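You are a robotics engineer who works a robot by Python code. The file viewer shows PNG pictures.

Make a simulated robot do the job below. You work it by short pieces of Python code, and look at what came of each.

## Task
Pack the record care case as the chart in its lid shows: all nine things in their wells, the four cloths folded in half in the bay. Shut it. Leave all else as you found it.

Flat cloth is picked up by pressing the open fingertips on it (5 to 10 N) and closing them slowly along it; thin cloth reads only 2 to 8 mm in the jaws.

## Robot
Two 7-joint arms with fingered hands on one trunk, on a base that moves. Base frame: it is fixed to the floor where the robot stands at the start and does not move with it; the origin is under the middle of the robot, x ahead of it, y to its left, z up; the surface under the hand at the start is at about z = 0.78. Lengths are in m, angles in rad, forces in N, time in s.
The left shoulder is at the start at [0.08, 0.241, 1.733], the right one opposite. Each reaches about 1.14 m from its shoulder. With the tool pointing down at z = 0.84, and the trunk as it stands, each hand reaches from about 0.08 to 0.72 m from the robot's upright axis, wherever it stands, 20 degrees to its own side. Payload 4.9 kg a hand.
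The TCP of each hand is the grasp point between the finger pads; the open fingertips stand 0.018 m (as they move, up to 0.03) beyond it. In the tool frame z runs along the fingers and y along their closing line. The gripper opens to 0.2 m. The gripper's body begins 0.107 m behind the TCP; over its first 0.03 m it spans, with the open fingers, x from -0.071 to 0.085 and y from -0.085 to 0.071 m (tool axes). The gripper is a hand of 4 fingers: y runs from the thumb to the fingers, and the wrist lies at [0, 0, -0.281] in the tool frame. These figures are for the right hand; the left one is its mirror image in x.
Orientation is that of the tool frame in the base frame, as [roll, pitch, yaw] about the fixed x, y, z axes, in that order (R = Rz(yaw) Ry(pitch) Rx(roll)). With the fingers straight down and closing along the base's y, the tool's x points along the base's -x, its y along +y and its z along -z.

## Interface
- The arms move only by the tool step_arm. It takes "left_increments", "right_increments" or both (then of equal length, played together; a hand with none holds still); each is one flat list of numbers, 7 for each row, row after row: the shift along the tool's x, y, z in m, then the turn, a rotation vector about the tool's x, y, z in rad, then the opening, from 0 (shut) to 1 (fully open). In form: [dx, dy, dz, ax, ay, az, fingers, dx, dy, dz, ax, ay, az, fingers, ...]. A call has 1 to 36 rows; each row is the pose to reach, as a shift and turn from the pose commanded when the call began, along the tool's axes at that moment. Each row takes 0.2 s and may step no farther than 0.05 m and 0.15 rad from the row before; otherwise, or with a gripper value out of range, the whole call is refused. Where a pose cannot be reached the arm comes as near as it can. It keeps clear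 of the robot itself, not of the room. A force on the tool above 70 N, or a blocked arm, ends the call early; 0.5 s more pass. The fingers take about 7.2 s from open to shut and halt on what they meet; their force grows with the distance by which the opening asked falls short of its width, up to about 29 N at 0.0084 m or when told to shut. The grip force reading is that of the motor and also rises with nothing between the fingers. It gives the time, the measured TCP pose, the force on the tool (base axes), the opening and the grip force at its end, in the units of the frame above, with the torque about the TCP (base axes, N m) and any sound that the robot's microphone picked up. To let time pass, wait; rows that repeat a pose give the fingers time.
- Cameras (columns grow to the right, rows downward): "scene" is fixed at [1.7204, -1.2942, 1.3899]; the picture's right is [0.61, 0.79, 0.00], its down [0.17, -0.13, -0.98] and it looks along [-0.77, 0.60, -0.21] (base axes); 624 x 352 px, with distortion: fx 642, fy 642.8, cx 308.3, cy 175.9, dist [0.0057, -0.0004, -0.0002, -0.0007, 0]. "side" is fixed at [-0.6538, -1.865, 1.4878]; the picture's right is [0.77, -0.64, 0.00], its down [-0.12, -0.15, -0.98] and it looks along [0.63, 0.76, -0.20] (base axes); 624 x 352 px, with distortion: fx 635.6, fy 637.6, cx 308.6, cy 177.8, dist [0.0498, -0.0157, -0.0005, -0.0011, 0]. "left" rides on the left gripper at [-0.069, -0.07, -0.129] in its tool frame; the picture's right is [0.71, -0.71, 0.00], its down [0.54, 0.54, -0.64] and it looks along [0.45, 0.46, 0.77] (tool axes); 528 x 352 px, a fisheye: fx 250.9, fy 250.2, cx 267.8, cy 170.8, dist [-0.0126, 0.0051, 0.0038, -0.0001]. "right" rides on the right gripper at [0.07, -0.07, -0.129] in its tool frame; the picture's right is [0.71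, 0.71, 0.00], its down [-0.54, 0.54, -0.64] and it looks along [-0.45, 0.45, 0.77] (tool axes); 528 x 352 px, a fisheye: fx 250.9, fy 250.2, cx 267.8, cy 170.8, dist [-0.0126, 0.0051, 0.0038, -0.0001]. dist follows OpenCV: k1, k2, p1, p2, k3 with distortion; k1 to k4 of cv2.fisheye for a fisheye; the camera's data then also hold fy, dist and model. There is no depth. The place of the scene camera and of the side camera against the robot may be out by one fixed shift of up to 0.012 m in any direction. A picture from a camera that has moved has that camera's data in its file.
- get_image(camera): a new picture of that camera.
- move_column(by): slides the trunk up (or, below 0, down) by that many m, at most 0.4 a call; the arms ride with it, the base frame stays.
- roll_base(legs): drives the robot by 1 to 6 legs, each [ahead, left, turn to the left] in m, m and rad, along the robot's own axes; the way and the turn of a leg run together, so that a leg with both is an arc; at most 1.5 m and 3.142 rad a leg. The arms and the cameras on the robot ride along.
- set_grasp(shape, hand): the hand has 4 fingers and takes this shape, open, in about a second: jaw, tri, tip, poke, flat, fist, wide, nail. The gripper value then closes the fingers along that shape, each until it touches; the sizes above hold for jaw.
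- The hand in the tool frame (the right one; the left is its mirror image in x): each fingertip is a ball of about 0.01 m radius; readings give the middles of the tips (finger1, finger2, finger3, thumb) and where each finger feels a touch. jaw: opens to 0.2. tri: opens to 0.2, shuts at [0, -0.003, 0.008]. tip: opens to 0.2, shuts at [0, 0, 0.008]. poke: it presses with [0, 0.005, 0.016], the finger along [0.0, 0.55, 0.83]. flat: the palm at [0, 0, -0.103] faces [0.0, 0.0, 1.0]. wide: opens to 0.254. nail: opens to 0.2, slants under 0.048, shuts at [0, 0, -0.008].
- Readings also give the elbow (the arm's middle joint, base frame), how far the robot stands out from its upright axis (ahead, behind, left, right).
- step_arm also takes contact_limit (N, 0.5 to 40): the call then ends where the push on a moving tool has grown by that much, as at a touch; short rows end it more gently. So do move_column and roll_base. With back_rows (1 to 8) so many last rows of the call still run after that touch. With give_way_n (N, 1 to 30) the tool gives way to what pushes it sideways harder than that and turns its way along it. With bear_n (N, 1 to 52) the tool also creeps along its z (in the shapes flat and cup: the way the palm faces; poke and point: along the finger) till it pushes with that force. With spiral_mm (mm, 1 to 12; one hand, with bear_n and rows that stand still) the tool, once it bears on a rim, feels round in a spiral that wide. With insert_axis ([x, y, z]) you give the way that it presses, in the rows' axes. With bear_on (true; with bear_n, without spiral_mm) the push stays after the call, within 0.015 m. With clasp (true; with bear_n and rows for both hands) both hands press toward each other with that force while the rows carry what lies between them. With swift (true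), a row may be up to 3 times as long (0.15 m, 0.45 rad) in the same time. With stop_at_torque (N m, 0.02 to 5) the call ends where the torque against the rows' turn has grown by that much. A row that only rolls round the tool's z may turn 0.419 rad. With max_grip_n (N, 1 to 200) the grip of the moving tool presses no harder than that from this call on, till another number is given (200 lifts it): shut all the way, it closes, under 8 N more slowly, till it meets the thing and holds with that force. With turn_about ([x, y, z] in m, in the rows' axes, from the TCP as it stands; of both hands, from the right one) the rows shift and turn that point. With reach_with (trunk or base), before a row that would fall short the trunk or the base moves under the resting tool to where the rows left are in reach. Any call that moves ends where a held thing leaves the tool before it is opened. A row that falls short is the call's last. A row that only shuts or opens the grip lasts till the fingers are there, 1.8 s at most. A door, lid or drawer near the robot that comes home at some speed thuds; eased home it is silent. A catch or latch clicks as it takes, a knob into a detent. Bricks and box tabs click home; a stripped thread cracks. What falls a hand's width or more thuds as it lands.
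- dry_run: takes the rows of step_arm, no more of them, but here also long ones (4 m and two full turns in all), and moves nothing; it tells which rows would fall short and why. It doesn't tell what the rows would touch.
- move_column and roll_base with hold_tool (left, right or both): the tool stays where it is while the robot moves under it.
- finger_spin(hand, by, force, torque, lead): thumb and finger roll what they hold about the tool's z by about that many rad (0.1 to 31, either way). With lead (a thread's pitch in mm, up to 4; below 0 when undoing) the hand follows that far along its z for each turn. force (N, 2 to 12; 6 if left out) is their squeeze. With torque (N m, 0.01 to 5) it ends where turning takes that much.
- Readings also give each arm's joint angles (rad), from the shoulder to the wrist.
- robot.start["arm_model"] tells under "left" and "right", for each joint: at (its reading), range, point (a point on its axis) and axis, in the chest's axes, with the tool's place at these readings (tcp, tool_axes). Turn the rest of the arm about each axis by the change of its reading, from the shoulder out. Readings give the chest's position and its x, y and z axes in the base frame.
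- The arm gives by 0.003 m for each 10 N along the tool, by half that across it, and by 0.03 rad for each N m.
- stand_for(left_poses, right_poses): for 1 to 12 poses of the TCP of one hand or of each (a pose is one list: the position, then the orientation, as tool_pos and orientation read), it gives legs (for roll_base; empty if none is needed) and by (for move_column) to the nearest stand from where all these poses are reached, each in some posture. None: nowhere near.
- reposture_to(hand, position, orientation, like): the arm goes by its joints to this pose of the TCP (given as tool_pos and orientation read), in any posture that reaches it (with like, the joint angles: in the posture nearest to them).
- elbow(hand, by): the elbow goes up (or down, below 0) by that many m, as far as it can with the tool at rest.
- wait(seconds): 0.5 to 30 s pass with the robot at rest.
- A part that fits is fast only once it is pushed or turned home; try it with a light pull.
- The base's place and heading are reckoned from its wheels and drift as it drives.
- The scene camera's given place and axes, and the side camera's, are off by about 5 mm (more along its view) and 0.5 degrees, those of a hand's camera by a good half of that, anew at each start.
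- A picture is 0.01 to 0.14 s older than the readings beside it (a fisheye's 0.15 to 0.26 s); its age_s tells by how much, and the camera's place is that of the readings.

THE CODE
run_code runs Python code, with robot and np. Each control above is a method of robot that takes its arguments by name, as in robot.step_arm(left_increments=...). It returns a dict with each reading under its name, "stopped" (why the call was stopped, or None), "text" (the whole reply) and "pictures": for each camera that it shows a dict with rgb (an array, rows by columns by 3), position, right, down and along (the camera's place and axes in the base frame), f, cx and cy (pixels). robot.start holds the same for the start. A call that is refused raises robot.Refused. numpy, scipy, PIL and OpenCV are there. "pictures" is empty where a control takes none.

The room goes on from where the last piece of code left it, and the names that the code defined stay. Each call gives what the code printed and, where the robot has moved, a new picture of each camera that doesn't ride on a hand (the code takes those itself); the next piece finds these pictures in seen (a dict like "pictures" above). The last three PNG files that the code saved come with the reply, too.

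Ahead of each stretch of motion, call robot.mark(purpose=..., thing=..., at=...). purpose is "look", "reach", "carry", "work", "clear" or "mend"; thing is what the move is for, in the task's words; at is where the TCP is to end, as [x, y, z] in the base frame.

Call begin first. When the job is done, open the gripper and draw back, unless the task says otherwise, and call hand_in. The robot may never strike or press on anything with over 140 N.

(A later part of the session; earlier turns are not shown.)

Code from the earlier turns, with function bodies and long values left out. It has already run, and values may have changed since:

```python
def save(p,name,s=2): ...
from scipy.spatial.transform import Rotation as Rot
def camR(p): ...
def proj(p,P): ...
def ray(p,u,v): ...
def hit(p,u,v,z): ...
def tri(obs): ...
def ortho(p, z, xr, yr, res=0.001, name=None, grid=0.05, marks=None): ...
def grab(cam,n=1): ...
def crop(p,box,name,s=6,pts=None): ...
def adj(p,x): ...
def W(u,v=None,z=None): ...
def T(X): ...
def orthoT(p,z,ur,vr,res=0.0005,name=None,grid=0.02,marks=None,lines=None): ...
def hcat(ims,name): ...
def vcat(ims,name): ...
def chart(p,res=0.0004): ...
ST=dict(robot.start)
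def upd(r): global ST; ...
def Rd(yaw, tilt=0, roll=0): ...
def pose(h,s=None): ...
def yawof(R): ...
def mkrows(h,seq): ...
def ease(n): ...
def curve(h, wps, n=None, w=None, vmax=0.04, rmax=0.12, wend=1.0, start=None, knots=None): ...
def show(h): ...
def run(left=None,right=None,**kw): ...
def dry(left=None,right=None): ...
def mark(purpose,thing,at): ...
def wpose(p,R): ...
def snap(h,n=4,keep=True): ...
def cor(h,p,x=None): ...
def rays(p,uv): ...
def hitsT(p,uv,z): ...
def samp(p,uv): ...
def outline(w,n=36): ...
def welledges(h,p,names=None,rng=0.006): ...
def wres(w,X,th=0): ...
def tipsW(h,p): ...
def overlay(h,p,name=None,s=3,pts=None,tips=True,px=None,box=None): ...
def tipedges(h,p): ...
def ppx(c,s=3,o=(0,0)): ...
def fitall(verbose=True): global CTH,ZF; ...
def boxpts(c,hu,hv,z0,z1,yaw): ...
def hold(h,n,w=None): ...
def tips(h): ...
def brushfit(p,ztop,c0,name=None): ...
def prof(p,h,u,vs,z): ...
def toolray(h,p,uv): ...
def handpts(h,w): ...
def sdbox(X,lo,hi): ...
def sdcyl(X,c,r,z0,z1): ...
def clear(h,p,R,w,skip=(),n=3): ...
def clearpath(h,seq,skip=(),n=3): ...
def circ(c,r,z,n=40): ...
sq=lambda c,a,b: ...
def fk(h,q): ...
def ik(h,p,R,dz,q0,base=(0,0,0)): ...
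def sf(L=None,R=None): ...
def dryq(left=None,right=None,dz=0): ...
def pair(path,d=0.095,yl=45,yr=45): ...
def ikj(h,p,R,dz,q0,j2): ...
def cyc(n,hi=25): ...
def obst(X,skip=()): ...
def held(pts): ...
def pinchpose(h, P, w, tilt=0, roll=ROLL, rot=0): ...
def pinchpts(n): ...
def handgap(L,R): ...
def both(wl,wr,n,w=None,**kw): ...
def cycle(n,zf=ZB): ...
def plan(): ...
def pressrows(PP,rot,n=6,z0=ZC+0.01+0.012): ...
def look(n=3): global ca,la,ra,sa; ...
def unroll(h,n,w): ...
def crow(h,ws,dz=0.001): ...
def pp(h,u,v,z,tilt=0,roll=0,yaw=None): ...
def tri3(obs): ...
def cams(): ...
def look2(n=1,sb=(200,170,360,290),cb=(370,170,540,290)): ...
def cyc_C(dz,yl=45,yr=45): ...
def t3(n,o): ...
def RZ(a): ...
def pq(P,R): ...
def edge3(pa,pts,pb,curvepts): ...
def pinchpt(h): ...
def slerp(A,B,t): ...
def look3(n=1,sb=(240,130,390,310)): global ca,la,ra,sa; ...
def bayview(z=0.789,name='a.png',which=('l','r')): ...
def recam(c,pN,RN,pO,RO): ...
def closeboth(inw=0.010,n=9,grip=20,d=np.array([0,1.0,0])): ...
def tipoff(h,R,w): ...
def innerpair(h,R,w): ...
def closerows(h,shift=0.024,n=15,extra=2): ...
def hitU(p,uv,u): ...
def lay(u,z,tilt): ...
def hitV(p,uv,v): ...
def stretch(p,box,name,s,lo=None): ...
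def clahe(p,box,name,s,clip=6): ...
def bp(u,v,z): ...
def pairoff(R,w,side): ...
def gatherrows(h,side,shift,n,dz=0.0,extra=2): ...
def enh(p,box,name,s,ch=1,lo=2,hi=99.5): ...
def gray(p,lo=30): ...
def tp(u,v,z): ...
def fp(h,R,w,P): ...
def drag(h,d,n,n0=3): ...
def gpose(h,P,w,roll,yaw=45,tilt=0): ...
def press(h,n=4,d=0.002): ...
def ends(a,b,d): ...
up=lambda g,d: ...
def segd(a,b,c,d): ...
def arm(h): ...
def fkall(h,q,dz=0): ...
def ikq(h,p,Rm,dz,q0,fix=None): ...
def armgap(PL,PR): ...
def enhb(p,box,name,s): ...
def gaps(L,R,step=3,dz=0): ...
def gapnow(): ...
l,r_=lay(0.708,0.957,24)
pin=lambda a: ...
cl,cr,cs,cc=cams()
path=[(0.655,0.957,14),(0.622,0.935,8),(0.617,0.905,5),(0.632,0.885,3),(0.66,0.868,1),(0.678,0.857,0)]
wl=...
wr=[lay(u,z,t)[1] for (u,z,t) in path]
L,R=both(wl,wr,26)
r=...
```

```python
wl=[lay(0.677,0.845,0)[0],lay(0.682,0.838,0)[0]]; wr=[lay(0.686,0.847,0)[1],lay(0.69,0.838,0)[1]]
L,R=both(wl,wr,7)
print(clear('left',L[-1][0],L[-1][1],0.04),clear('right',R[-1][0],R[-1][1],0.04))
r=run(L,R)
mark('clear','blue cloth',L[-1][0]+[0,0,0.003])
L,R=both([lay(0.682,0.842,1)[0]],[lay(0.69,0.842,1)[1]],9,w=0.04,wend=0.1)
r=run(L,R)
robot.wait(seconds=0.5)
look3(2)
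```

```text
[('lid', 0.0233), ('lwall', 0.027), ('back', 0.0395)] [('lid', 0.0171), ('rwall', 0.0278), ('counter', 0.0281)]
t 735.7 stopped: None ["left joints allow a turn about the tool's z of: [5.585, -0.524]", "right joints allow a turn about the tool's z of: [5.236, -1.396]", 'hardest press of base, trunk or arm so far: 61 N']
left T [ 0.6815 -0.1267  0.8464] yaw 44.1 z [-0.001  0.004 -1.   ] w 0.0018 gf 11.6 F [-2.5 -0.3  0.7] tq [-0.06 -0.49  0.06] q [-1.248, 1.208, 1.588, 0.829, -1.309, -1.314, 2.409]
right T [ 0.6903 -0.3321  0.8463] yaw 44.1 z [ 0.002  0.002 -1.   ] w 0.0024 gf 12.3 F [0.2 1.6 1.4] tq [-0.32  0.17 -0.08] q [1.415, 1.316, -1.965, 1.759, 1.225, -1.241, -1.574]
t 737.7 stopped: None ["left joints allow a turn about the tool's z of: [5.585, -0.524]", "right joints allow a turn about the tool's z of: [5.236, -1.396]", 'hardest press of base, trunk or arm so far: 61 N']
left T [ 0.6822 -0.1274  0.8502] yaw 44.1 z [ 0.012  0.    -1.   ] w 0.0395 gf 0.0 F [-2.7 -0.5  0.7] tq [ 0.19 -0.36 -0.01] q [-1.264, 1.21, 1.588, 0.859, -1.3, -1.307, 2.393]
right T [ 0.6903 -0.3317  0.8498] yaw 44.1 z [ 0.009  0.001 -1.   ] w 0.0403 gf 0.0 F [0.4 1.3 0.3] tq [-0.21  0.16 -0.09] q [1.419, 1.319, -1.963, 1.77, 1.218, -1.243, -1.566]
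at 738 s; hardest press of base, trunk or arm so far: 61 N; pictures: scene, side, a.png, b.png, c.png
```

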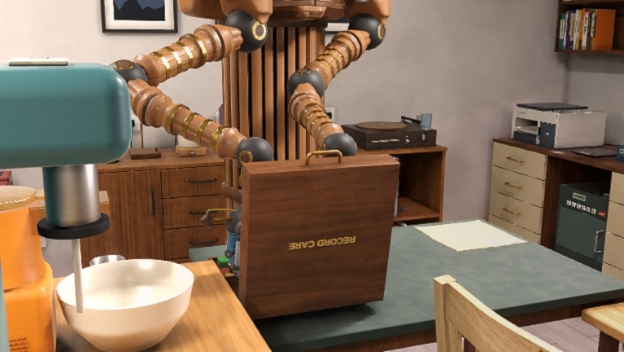

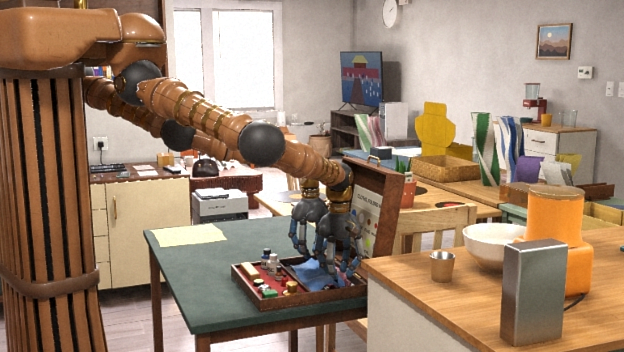

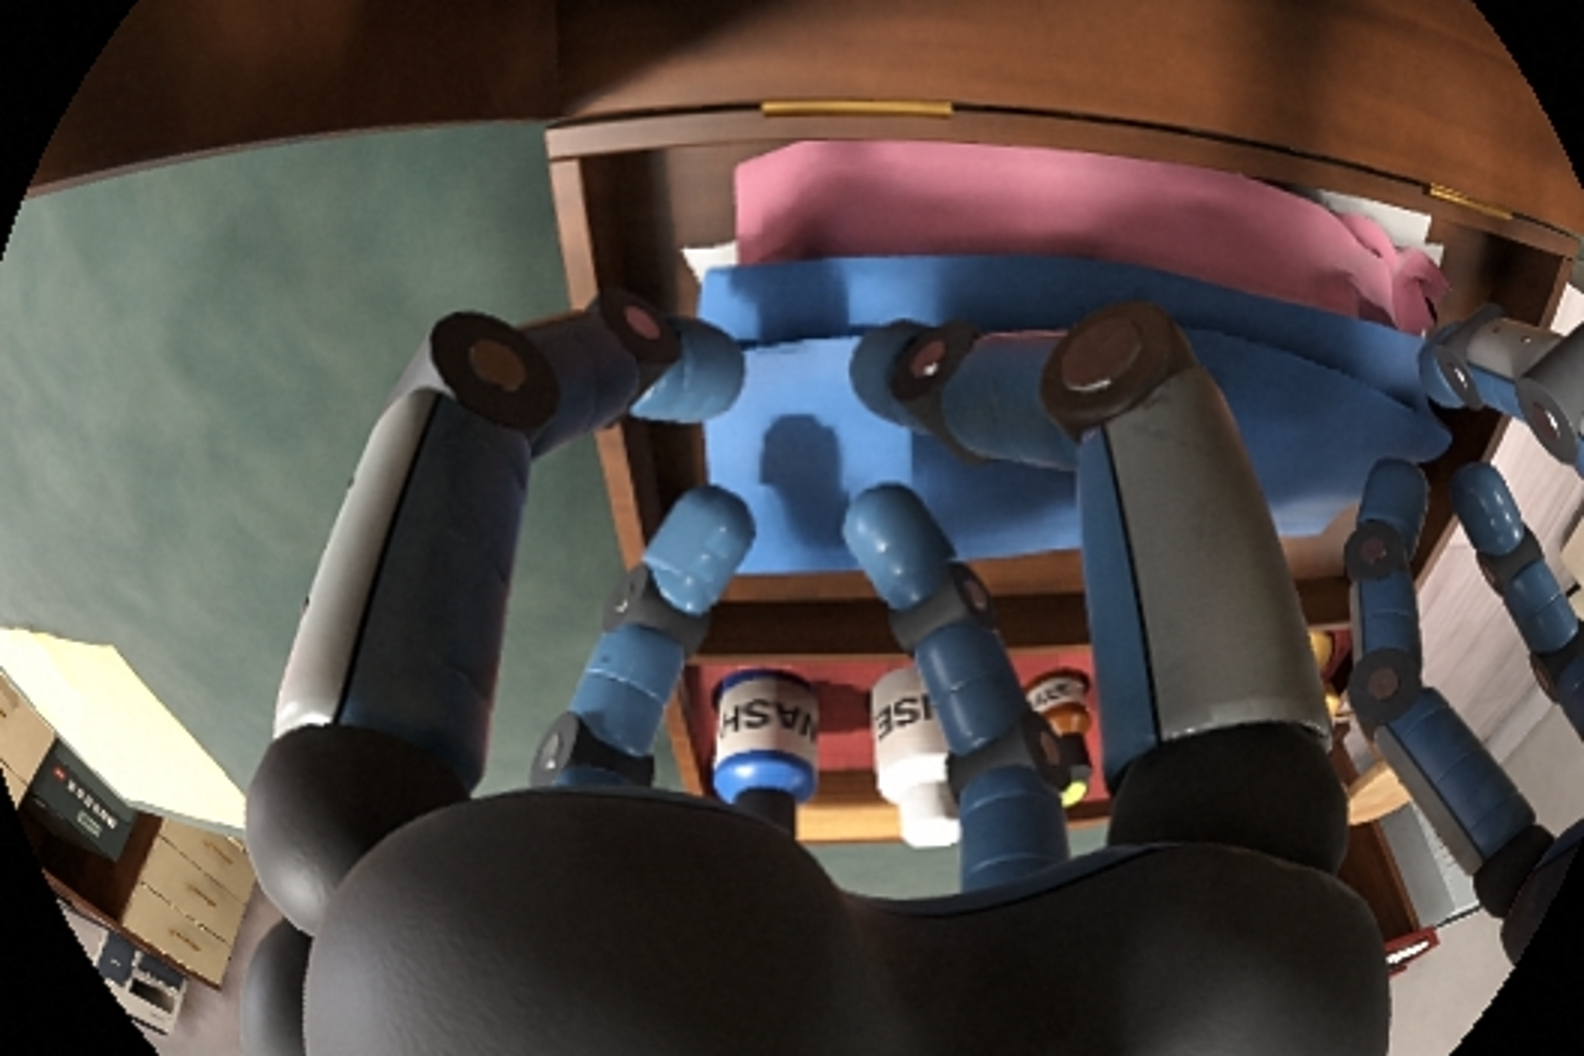

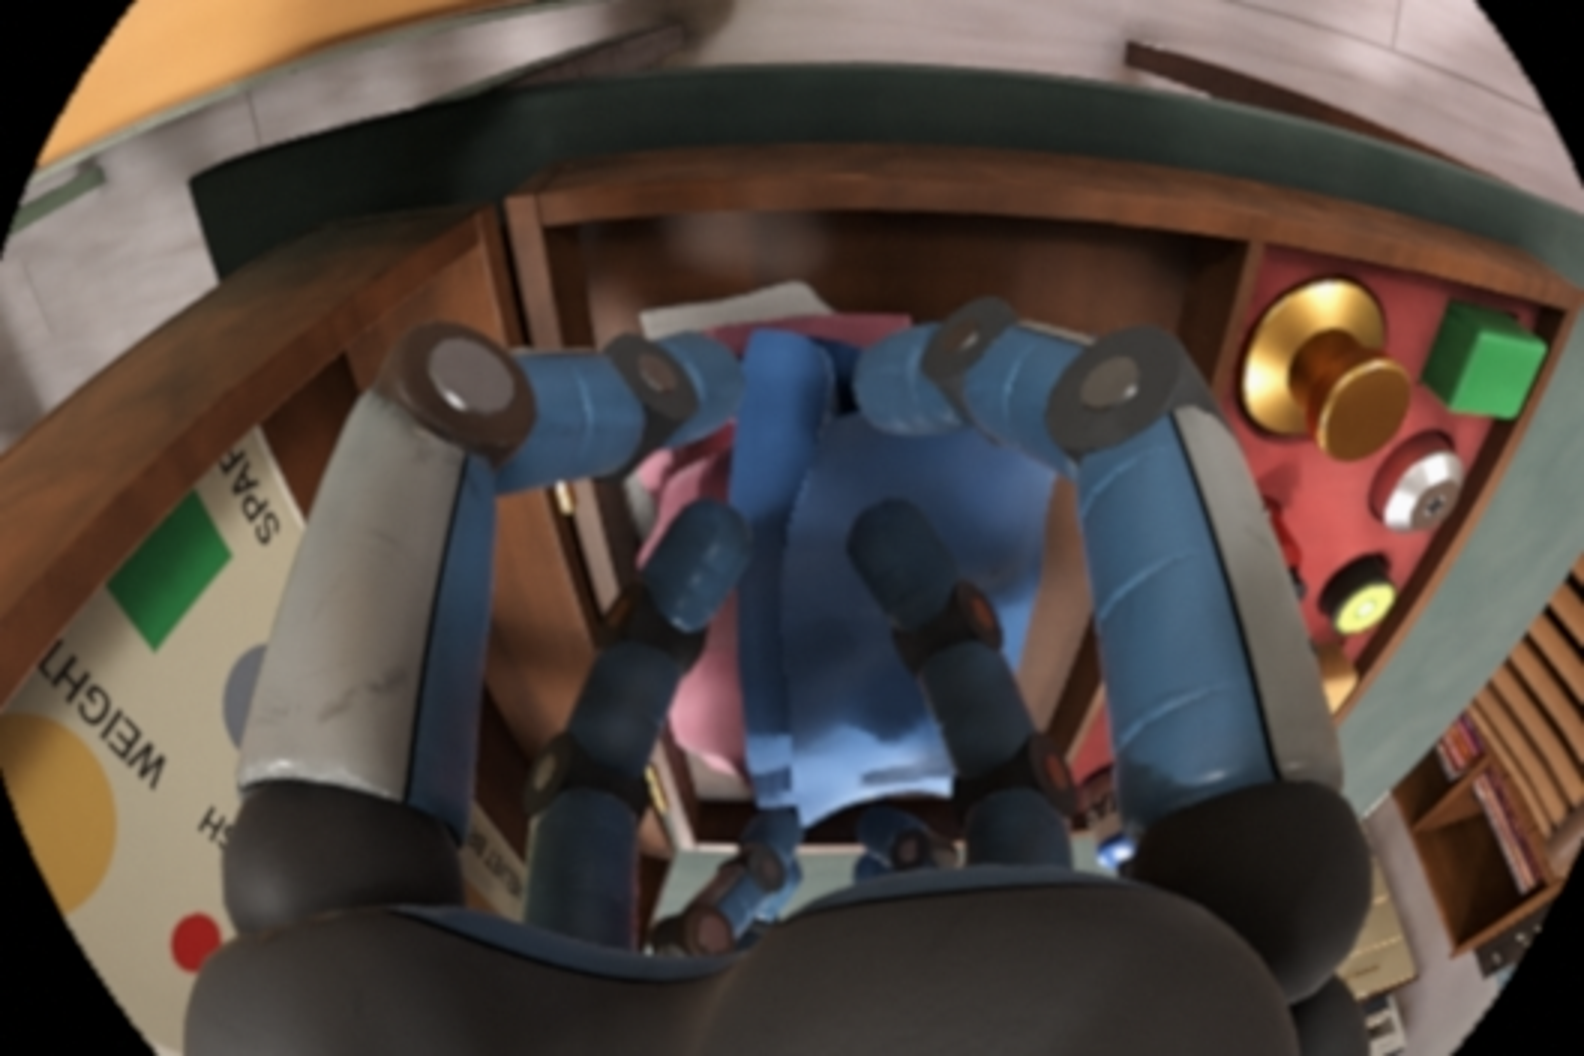

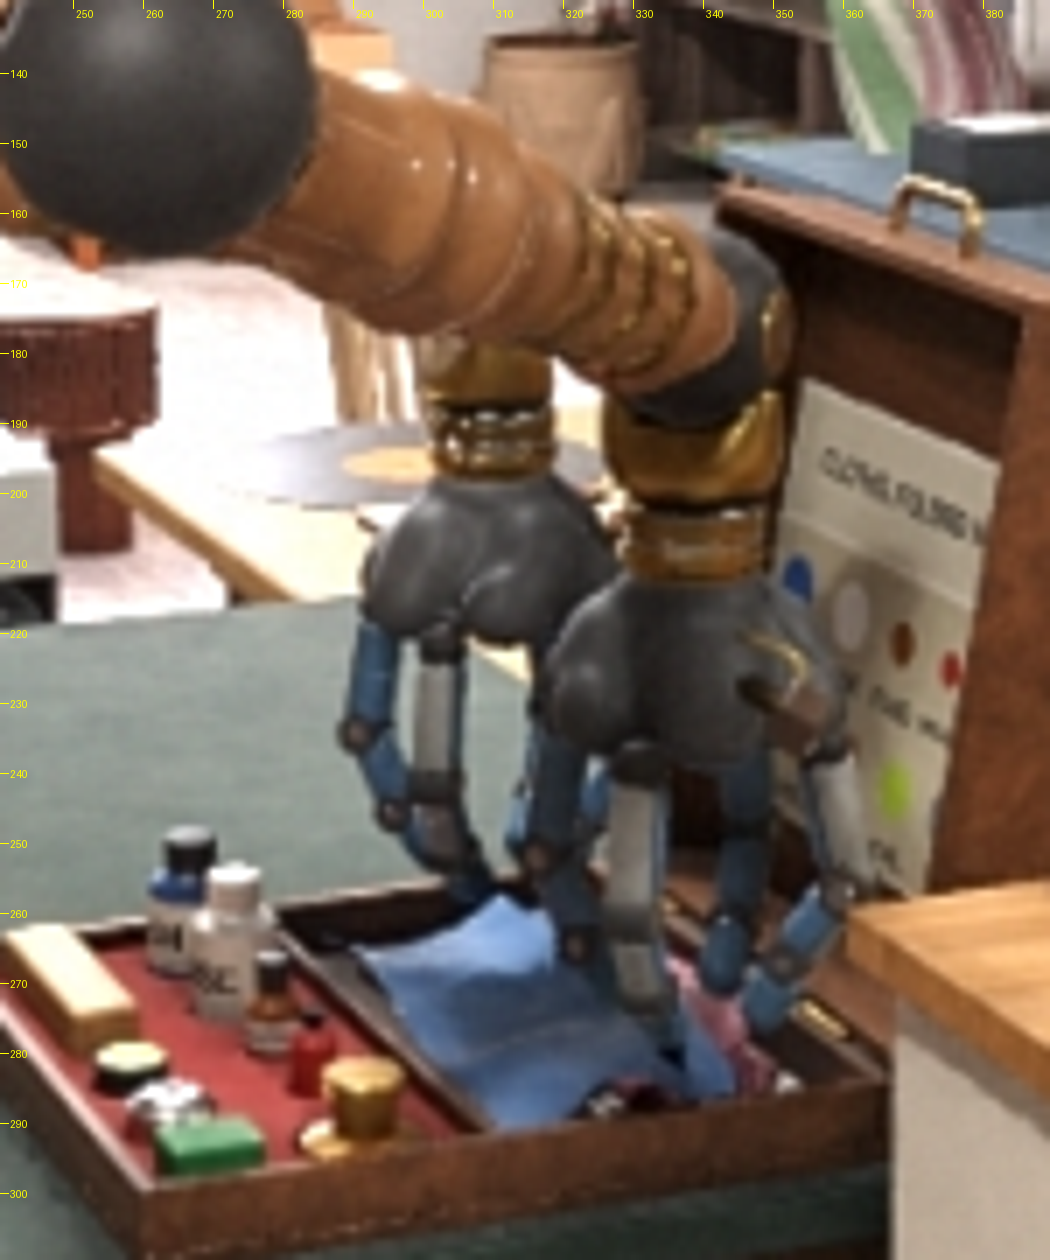

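```python
wl=[lay(0.678,0.88,2)[0],pp('left',0.64,-0.085,0.955,2,0,44)]
wr=[lay(0.684,0.88,2)[1],pp('right',0.645,-0.305,0.955,2,0,44)]
L,R=both(wl,wr,11)
for i in range(len(L)):
    w=0.04 if i<4 else min(0.10,0.04+0.009*(i-3))
    L[i]=(L[i][0],L[i][1],w/0.2); R[i]=(R[i][0],R[i][1],w/0.2)
clearpath('left',L); clearpath('right',R); print(handgap(L,R))
r=dry(L,R)
if 'every row is in reach' in r['text']:
    mark('clear','blue cloth',wl[-1][0])
    r=run(L,R)
    robot.wait(seconds=0.5)
    look3(3)
    bayview(0.81,'c.png')
```

```text
clear [('lid', (0.0264, 0)), ('lwall', (0.0343, 0)), ('back', (0.0454, 0))]
clear [('lid', (0.0198, 0)), ('counter', (0.0282, 1)), ('rwall', (0.0347, 0))]
(0.0708, 10)
every row is in reach
left fingertips at the last pose, as now bent (base frame): [[0.61, -0.265, 0.955], [0.57, -0.251, 0.954], [0.556, -0.291, 0.954], [0.596, -0.305, 0.955]]
right fingertips at the last pose, as now bent (base frame): [[0.491, -0.502, 0.954], [0.505, -0.462, 0.954], [0.545, -0.476, 0.956], [0.532, -0.516, 0.956]]
t 740.9 stopped: None ["left joints allow a turn about the tool's z of: [6.283, 0.0]", "right joints allow a turn about the tool's z of: [4.712, -0.349]", 'hardest press of base, trunk or arm so far: 61 N']
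left T [ 0.6393 -0.0842  0.9629] yaw 43.7 z [ 0.034 -0.005 -0.999] w 0.098 gf 0.1 F [-1.5 -1.   0.3] tq [ 0.31 -0.29  0.04] q [-1.468, 1.318, 1.599, 1.351, -1.312, -1.452, 2.122]
right T [ 0.6443 -0.3047  0.9635] yaw 44.2 z [ 0.039 -0.003 -0.999] w 0.098 gf 0.0 F [-0.7 -0.4 -2. ] tq [ 0.19 -0.09 -0.11] q [1.496, 1.45, -1.862, 2.07, 1.281, -1.354, -1.403]
at 741 s; hardest press of base, trunk or arm so far: 61 N; pictures: scene, side, a.png, b.png, c.png
```

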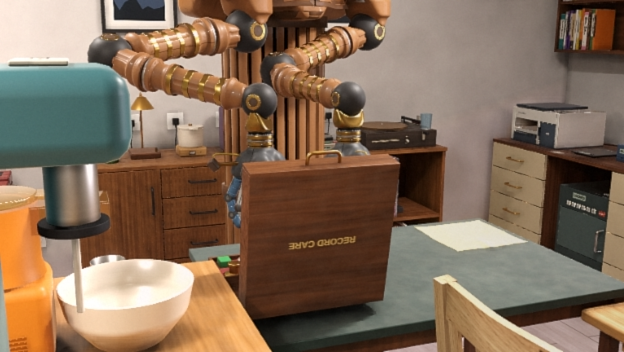

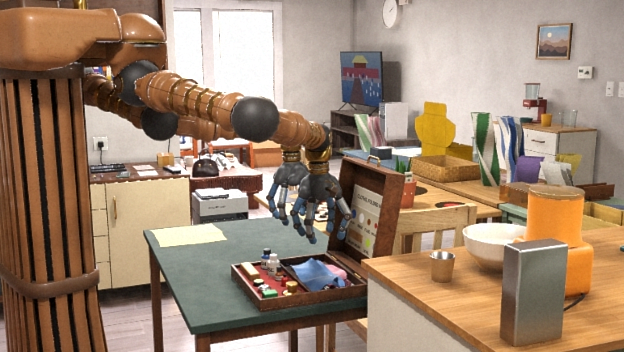

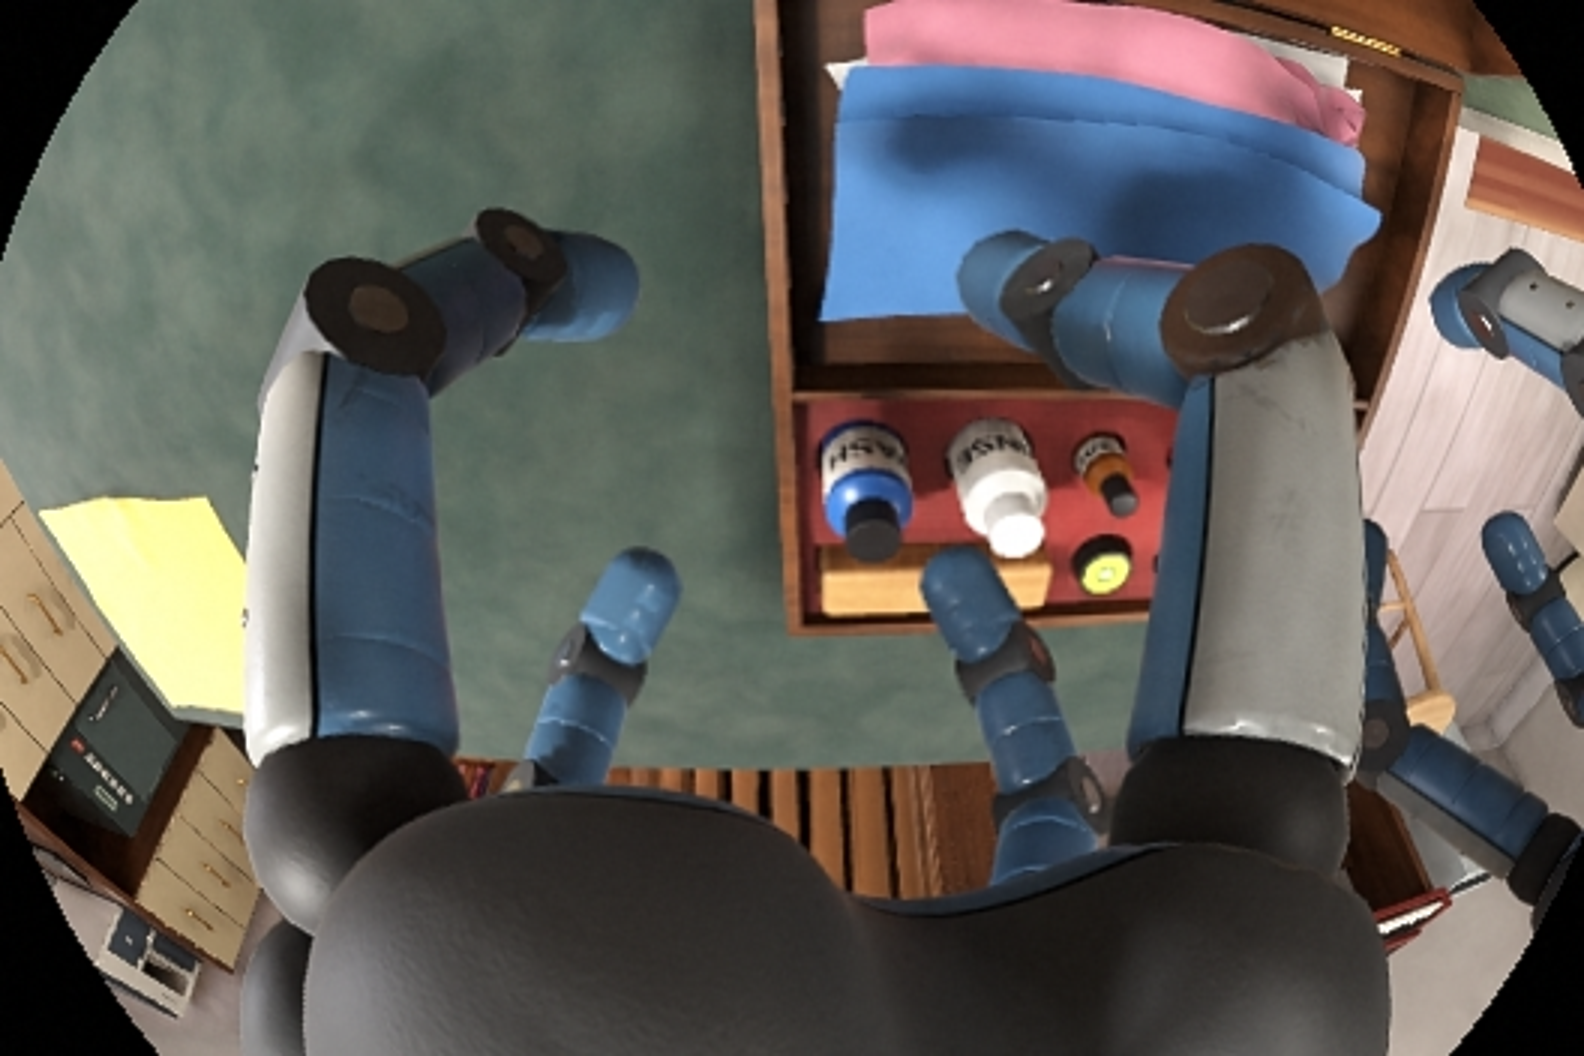

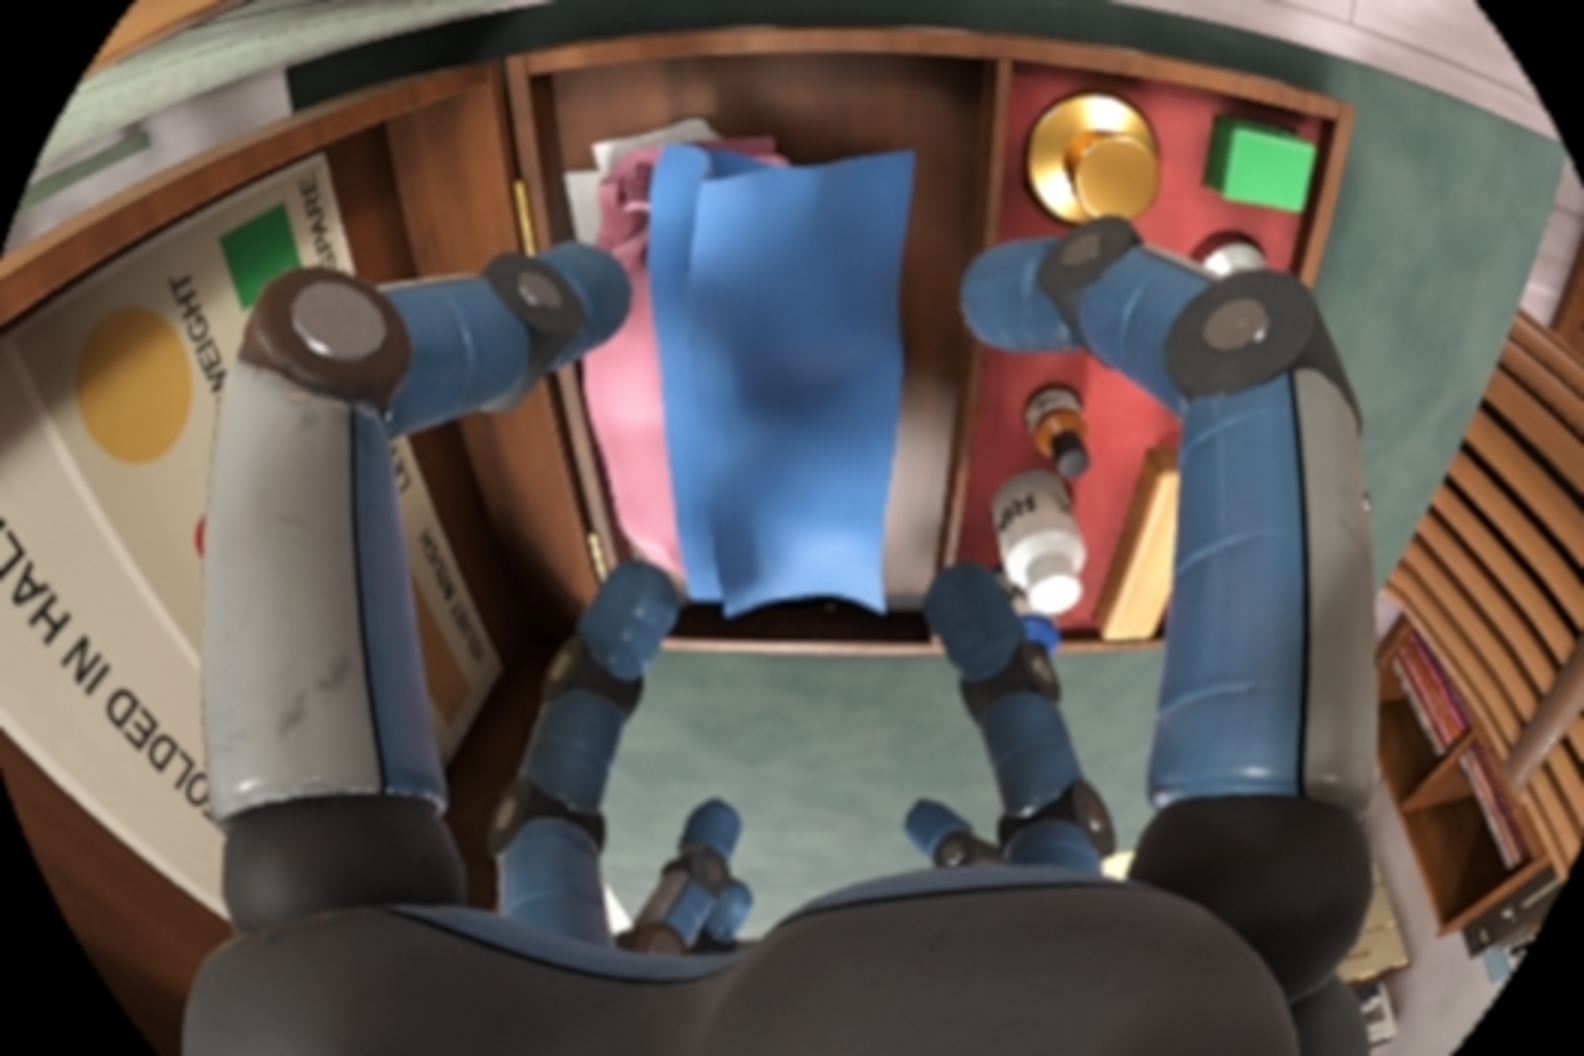

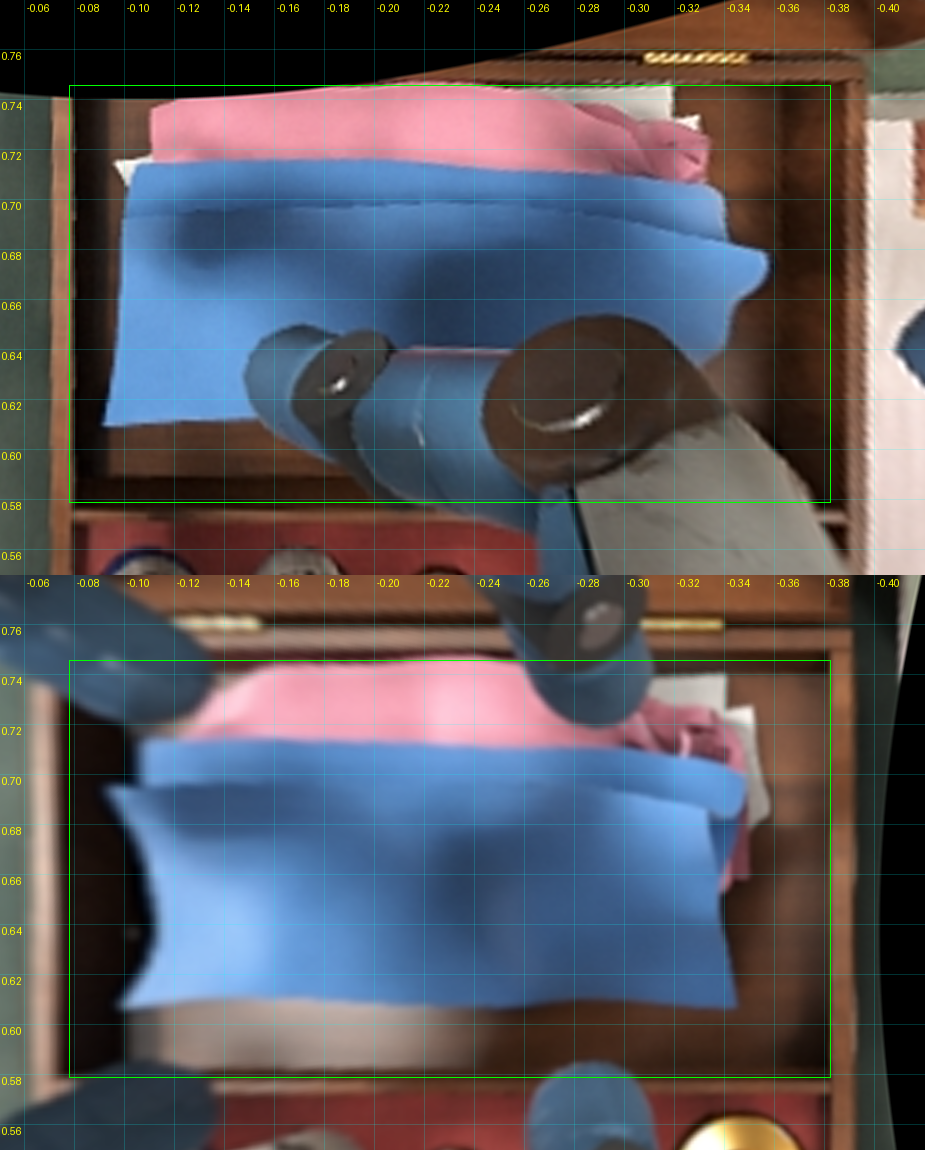

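```python
qL=np.array(ST['left_joint angles']); qR=np.array(ST['right_joint angles'])
pL=pp('left',0.3825,0.552,0.795,0,6,46); pR=pp('right',0.3856,0.332,0.795,0,-6,46)
for dz in (0,0.12):
    qr,e,PR=ikq('right',*pR,dz,np.array([0.3,1.0,-2.0,2.0,0.9,-1.5,-0.4]))
    print('dz',dz,'right',qr.round(2),e,PR[3].round(3))
    q=np.array([-1.0,1.0,2.0,2.1,-0.9,-1.4,1.0])
    for j2 in np.arange(1.4,-1.2,-0.2):
        q,e,PL=ikq('left',*pL,dz,q,(1,j2))
        print(' ',q.round(2),'err %.4f'%e,'elbow',PL[3].round(3),'gap %.3f'%armgap(PL,PR),'col %.3f'%np.hypot(*PL[3][:2]))
```

```text
dz 0 right [-0.06  1.05 -1.72  1.48  1.09 -1.49 -0.44] 4.000419905800257e-07 [ 0.495 -0.027  1.175]
  [-0.57  1.4   2.21  1.91 -1.12 -0.95  0.54] err 0.0000 elbow [0.432 0.174 1.303] gap 0.086 col 0.466
  [-0.7   1.2   2.06  1.91 -1.02 -1.17  0.68] err 0.0000 elbow [0.395 0.132 1.223] gap 0.049 col 0.416
  [-0.81  1.    1.93  1.91 -0.91 -1.37  0.81] err 0.0000 elbow [0.345 0.114 1.149] gap 0.017 col 0.363
  [-0.89  0.8   1.82  1.91 -0.79 -1.53  0.96] err 0.0000 elbow [0.288 0.118 1.084] gap 0.029 col 0.311
  [-0.94  0.6   1.7   1.91 -0.64 -1.68  1.13] err 0.0000 elbow [0.226 0.141 1.031] gap 0.056 col 0.267
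  [-0.97  0.4   1.57  1.91 -0.47 -1.79  1.31] err 0.0000 elbow [0.165 0.18  0.991] gap 0.085 col 0.244
  [-0.89  0.2   1.33  1.91 -0.28 -1.87  1.52] err 0.0000 elbow [0.106 0.234 0.967] gap 0.114 col 0.257
  [ 0.3   0.06 -0.    1.91 -0.09 -1.91  1.73] err 0.0002 elbow [0.058 0.294 0.959] gap 0.135 col 0.299
  [ 0.3   0.06 -0.    1.91 -0.09 -1.91  1.73] err 0.0007 elbow [0.057 0.293 0.959] gap 0.135 col 0.299
  [ 0.3   0.06 -0.    1.91 -0.09 -1.91  1.73] err 0.0012 elbow [0.057 0.293 0.959] gap 0.135 col 0.298
  [ 0.3   0.06 -0.    1.91 -0.09 -1.9   1.73] err 0.0017 elbow [0.056 0.292 0.959] gap 0.135 col 0.298
  [ 0.3   0.06 -0.    1.92 -0.09 -1.9   1.73] err 0.0023 elbow [0.056 0.292 0.959] gap 0.135 col 0.297
  [ 0.3   0.05 -0.    1.92 -0.09 -1.9   1.73] err 0.0028 elbow [0.055 0.292 0.959] gap 0.135 col 0.297
dz 0.12 right [-0.14  0.94 -1.77  1.21  1.03 -1.31 -0.54] 6.986286494552503e-07 [ 0.451 -0.011  1.251]
  [-0.31  1.4   2.52  1.66 -1.1  -0.58  0.37] err 0.0000 elbow [0.437 0.279 1.414] gap 0.129 col 0.518
  [-0.54  1.2   2.28  1.66 -1.01 -0.86  0.61] err 0.0000 elbow [0.406 0.194 1.336] gap 0.094 col 0.450
  [-0.7   1.    2.11  1.66 -0.89 -1.08  0.79] err 0.0000 elbow [0.353 0.15  1.263] gap 0.061 col 0.384
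  [-0.83  0.8   1.97  1.66 -0.76 -1.25  0.97] err 0.0000 elbow [0.29  0.135 1.2  ] gap 0.044 col 0.320
  [-0.94  0.6   1.84  1.66 -0.61 -1.4   1.15] err 0.0000 elbow [0.223 0.144 1.148] gap 0.058 col 0.266
  [-1.02  0.4   1.72  1.66 -0.45 -1.51  1.34] err 0.0000 elbow [0.156 0.175 1.109] gap 0.085 col 0.235
  [-1.07  0.2   1.56  1.66 -0.27 -1.58  1.55] err 0.0000 elbow [0.095 0.223 1.085] gap 0.111 col 0.242
  [ 0.3   0.02 -0.    1.66 -0.08 -1.62  1.75] err 0.0001 elbow [0.043 0.283 1.077] gap 0.133 col 0.286
  [ 0.3   0.02 -0.    1.66 -0.08 -1.62  1.75] err 0.0006 elbow [0.042 0.283 1.077] gap 0.133 col 0.286
  [ 0.3   0.02 -0.    1.67 -0.08 -1.62  1.75] err 0.0011 elbow [0.042 0.282 1.077] gap 0.133 col 0.285
  [ 0.3   0.02 -0.    1.67 -0.08 -1.62  1.75] err 0.0016 elbow [0.041 0.282 1.077] gap 0.133 col 0.285
  [ 0.3   0.01 -0.    1.67 -0.08 -1.62  1.75] err 0.0021 elbow [0.041 0.281 1.077] gap 0.133 col 0.284
  [ 0.3   0.01 -0.    1.67 -0.08 -1.62  1.75] err 0.0027 elbow [0.04  0.281 1.077] gap 0.133 col 0.284
at 741 s; hardest press of base, trunk or arm so far: 61 N; pictures: none, as the robot has not moved
```

```python
def RZd(a): return Rot.from_euler('z',a,degrees=True).as_matrix()
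def gposeA(h,P,w,roll,phi,yaw=45,tilt=0):
    p,Rm=gpose(h,(0,0,0),w,roll,yaw,tilt); Z=RZd(phi); return np.array(P,float)+Z@p,Z@Rm
def ppA(h,P,phi,tilt=0,roll=0,yaw=45):
    Rm=RZd(phi)@Rd(yaw,tilt,roll); return np.array(P,float)-Rm[:,2]*0.008,Rm
A=np.array([0.290,0.441]); B=np.array([0.489,0.440])
gl=gposeA('left',(*A,0.792),0.115,6,90); gr=gposeA('right',(*B,0.792),0.115,6,90)
el=(gl[0]+[0.036,0,0],gl[1]); er=(gr[0]-[0.036,0,0],gr[1])
print(gl[0],gl[1][:,2],gr[0],gr[1][:,2])
hl=(gl[0]+[0,0,0.04],gl[1]); hr=(gr[0]+[0,0,0.04],gr[1])
wl=[(np.array([0.52,0.17,0.965]),None),(np.array([0.30,0.41,0.91]),None),hl]
wr=[(np.array([0.64,-0.03,0.965]),None),(np.array([0.56,0.36,0.91]),None),hr]
L,R=both(wl,wr,26,w=0.115,wend=0.3,knots=[0,0.35,0.8,1])
clearpath('left',L); clearpath('right',R); print(handgap(L,R),len(L),gaps(L,R))
ql=np.array(ST['left_joint angles']); qr=np.array(ST['right_joint angles'])
for a,b in list(zip(L,R))[::3]+[(gl,gr),(el,er),(ppA('left',(0.30,0.43,0.95),90),ppA('right',(0.51,0.43,0.95),90))]:
    ql,e1,PL=ikq('left',a[0],a[1],0,ql); qr,e2,PR=ikq('right',b[0],b[1],0,qr)
    print(ql.round(2),qr.round(2),'%.4f %.4f gap %.3f'%(e1,e2,armgap(PL,PR)),PL[3].round(2),PR[3].round(2))
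r=dry(L+[(gl[0],gl[1],0.575),(el[0],el[1],0.575)],R+[(gr[0],gr[1],0.575),(er[0],er[1],0.575)])
```

```text
[0.24336799 0.441      0.80494529] [-1.04528463e-01  2.32099813e-17 -9.94521895e-01] [0.53563201 0.44       0.80494529] [ 1.04528463e-01 -2.32099813e-17 -9.94521895e-01]
clear [('lid', (0.0568, 0)), ('wash', (0.0888, 2)), ('rinse', (0.1055, 0))]
clear [('lid', (0.0579, 12)), ('wash', (0.0859, 9)), ('counter', (0.0868, 0))]
(0.0711, 0) 35 [0.218, 0.216, 0.213, 0.207, 0.202, 0.195, 0.193, 0.197, 0.191, 0.179, 0.167, 0.156, 0.153]
[-1.46  1.32  1.6   1.35 -1.32 -1.45  2.13] [ 1.48  1.45 -1.86  2.06  1.28 -1.35 -1.42] 0.0000 0.0000 gap 0.218 [ 0.22 -0.12  1.29] [ 0.36 -0.6   1.34]
[-1.48  1.31  1.62  1.46 -1.31 -1.47  2.11] [ 1.41  1.44 -1.86  2.08  1.27 -1.36 -1.41] 0.0000 0.0000 gap 0.216 [ 0.21 -0.13  1.29] [ 0.39 -0.58  1.33]
[-1.49  1.31  1.65  1.61 -1.3  -1.49  2.09] [ 1.31  1.43 -1.86  2.09  1.26 -1.38 -1.4 ] 0.0000 0.0000 gap 0.213 [ 0.21 -0.13  1.28] [ 0.43 -0.55  1.33]
[-1.48  1.3   1.68  1.77 -1.29 -1.51  2.07] [ 1.16  1.42 -1.85  2.08  1.24 -1.4  -1.4 ] 0.0000 0.0000 gap 0.207 [ 0.21 -0.13  1.28] [ 0.47 -0.51  1.33]
[-1.46  1.29  1.72  1.92 -1.28 -1.52  2.05] [ 0.97  1.41 -1.83  2.03  1.24 -1.42 -1.43] 0.0000 0.0000 gap 0.202 [ 0.22 -0.12  1.27] [ 0.52 -0.44  1.32]
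[-1.41  1.27  1.76  2.07 -1.25 -1.54  2.03] [ 0.74  1.4  -1.81  1.94  1.25 -1.43 -1.47] 0.0000 0.0000 gap 0.195 [ 0.23 -0.11  1.26] [ 0.57 -0.35  1.32]
[-1.33  1.24  1.83  2.21 -1.2  -1.56  1.99] [ 0.48  1.38 -1.79  1.79  1.25 -1.43 -1.55] 0.0000 0.0000 gap 0.193 [ 0.26 -0.08  1.25] [ 0.59 -0.24  1.31]
[-1.23  1.2   1.9   2.3  -1.14 -1.57  1.96] [ 0.24  1.36 -1.77  1.6   1.26 -1.41 -1.67] 0.0000 0.0000 gap 0.197 [ 0.28 -0.05  1.23] [ 0.58 -0.13  1.3 ]
[-1.13  1.16  1.97  2.34 -1.08 -1.57  1.98] [ 0.05  1.34 -1.76  1.41  1.27 -1.38 -1.83] 0.0000 0.0000 gap 0.191 [ 0.3  -0.01  1.21] [ 0.56 -0.05  1.29]
[-1.07  1.13  2.04  2.34 -1.03 -1.55  2.03] [-0.07  1.32 -1.76  1.27  1.28 -1.34 -1.99] 0.0000 0.0000 gap 0.179 [0.32 0.01 1.2 ] [ 0.54 -0.    1.28]
[-1.03  1.12  2.1   2.32 -0.98 -1.52  2.1 ] [-0.16  1.29 -1.77  1.14  1.28 -1.3  -2.13] 0.0000 0.0000 gap 0.167 [0.32 0.02 1.19] [0.51 0.03 1.27]
[-1.01  1.11  2.14  2.3  -0.95 -1.49  2.15] [-0.21  1.27 -1.77  1.06  1.28 -1.27 -2.23] 0.0000 0.0000 gap 0.156 [0.32 0.03 1.18] [0.5  0.04 1.26]
[-1.    1.07  2.21  2.22 -0.89 -1.42  2.19] [-0.26  1.22 -1.78  0.95  1.27 -1.21 -2.28] 0.0000 0.0000 gap 0.148 [0.32 0.04 1.17] [0.48 0.06 1.24]
[-1.    1.09  2.16  2.16 -0.95 -1.4   2.26] [-0.26  1.22 -1.79  1.04  1.25 -1.22 -2.19] 0.0000 0.0000 gap 0.137 [0.32 0.04 1.18] [0.48 0.05 1.24]
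[-1.    1.26  1.92  2.42 -1.1  -1.58  2.14] [-0.13  1.37 -1.68  1.24  1.41 -1.41 -2.21] 0.0000 0.0000 gap 0.129 [0.35 0.02 1.25] [0.53 0.02 1.31]
Traceback (most recent call last):
  File "code266", line 19, in <module>
    r=dry(L+[(gl[0],gl[1],0.575),(el[0],el[1],0.575)],R+[(gr[0],gr[1],0.575),(er[0],er[1],0.575)])
  File "code6", line 65, in dry
    r=robot.dry_run(**a); print(r['text']); return r
Refused: increments must be a list of 7 to 252 entries
at 741 s; hardest press of base, trunk or arm so far: 61 N; pictures: none, as the robot has not moved
```

```python
wl=[(np.array([0.50,0.16,0.96]),None),(np.array([0.29,0.41,0.90]),None),hl]
wr=[(np.array([0.625,0.0,0.965]),None),(np.array([0.555,0.37,0.905]),None),hr]
L,R=both(wl,wr,24,w=0.115,wend=0.3,knots=[0,0.41,0.86,1],vmax=0.046)
clearpath('left',L); clearpath('right',R); print(handgap(L,R),len(L),gaps(L,R))
r=dry(L+[(gl[0],gl[1],0.575),(el[0],el[1],0.575)],R+[(gr[0],gr[1],0.575),(er[0],er[1],0.575)])
if 'every row is in reach' in r['text']:
    mark('reach','yellow cloth',gl[0])
    r=run(L,R); print(gapnow(),T(np.array(ST['left_elbow'])),T(np.array(ST['right_elbow'])))
    robot.wait(seconds=0.5)
    look3(2,sb=(100,100,300,280))
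    cl,cr,cs,cc=cams()
    ims=[orthoT(c,0.781,(0.22,0.56),(0.27,0.61),0.0005,marks=[tuple(A),tuple(B)]) for c in (cl,cr)]
    hcat(ims,'c.png')
```

```text
clear [('lid', (0.0576, 0)), ('wash', (0.0866, 3)), ('rinse', (0.1048, 0))]
clear [('lid', (0.0688, 10)), ('wash', (0.084, 7)), ('counter', (0.0884, 0))]
(0.0437, 10) 28 [0.216, 0.206, 0.192, 0.18, 0.174, 0.18, 0.194, 0.192, 0.178, 0.164, 0.164]
every row is in reach
left fingertips at the last pose, as now bent (base frame): [[0.375, 0.386, 0.801], [0.349, 0.306, 0.801], [0.429, 0.28, 0.793], [0.455, 0.361, 0.793]]
right fingertips at the last pose, as now bent (base frame): [[0.642, 0.211, 0.802], [0.562, 0.237, 0.794], [0.589, 0.316, 0.793], [0.669, 0.291, 0.803]]
t 748.1 stopped: None ["left joints allow a turn about the tool's z of: [5.76, -0.349]", "right joints allow a turn about the tool's z of: [3.142, -0.698]", 'hardest press of base, trunk or arm so far: 61 N']
left T [0.2438 0.442  0.8448] yaw 135.0 z [-0.101 -0.001 -0.995] w 0.113 gf 0.0 F [-1.4 -0.8  2.1] tq [ 0.21 -0.16  0.16] q [-1.019, 1.087, 2.152, 2.306, -0.929, -1.499, 2.169]
right T [0.539  0.441  0.8466] yaw 134.4 z [ 0.105 -0.002 -0.994] w 0.1134 gf 0.0 F [-0.2  0.   0.8] tq [-0.04 -0.07 -0.01] q [-0.22, 1.274, -1.772, 1.059, 1.286, -1.265, -2.234]
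0.1646 [0.31805181 0.0307904  1.175     ] [0.49589632 0.0465171  1.264     ]
at 749 s; hardest press of base, trunk or arm so far: 61 N; pictures: scene, side, a.png, b.png, c.png
```

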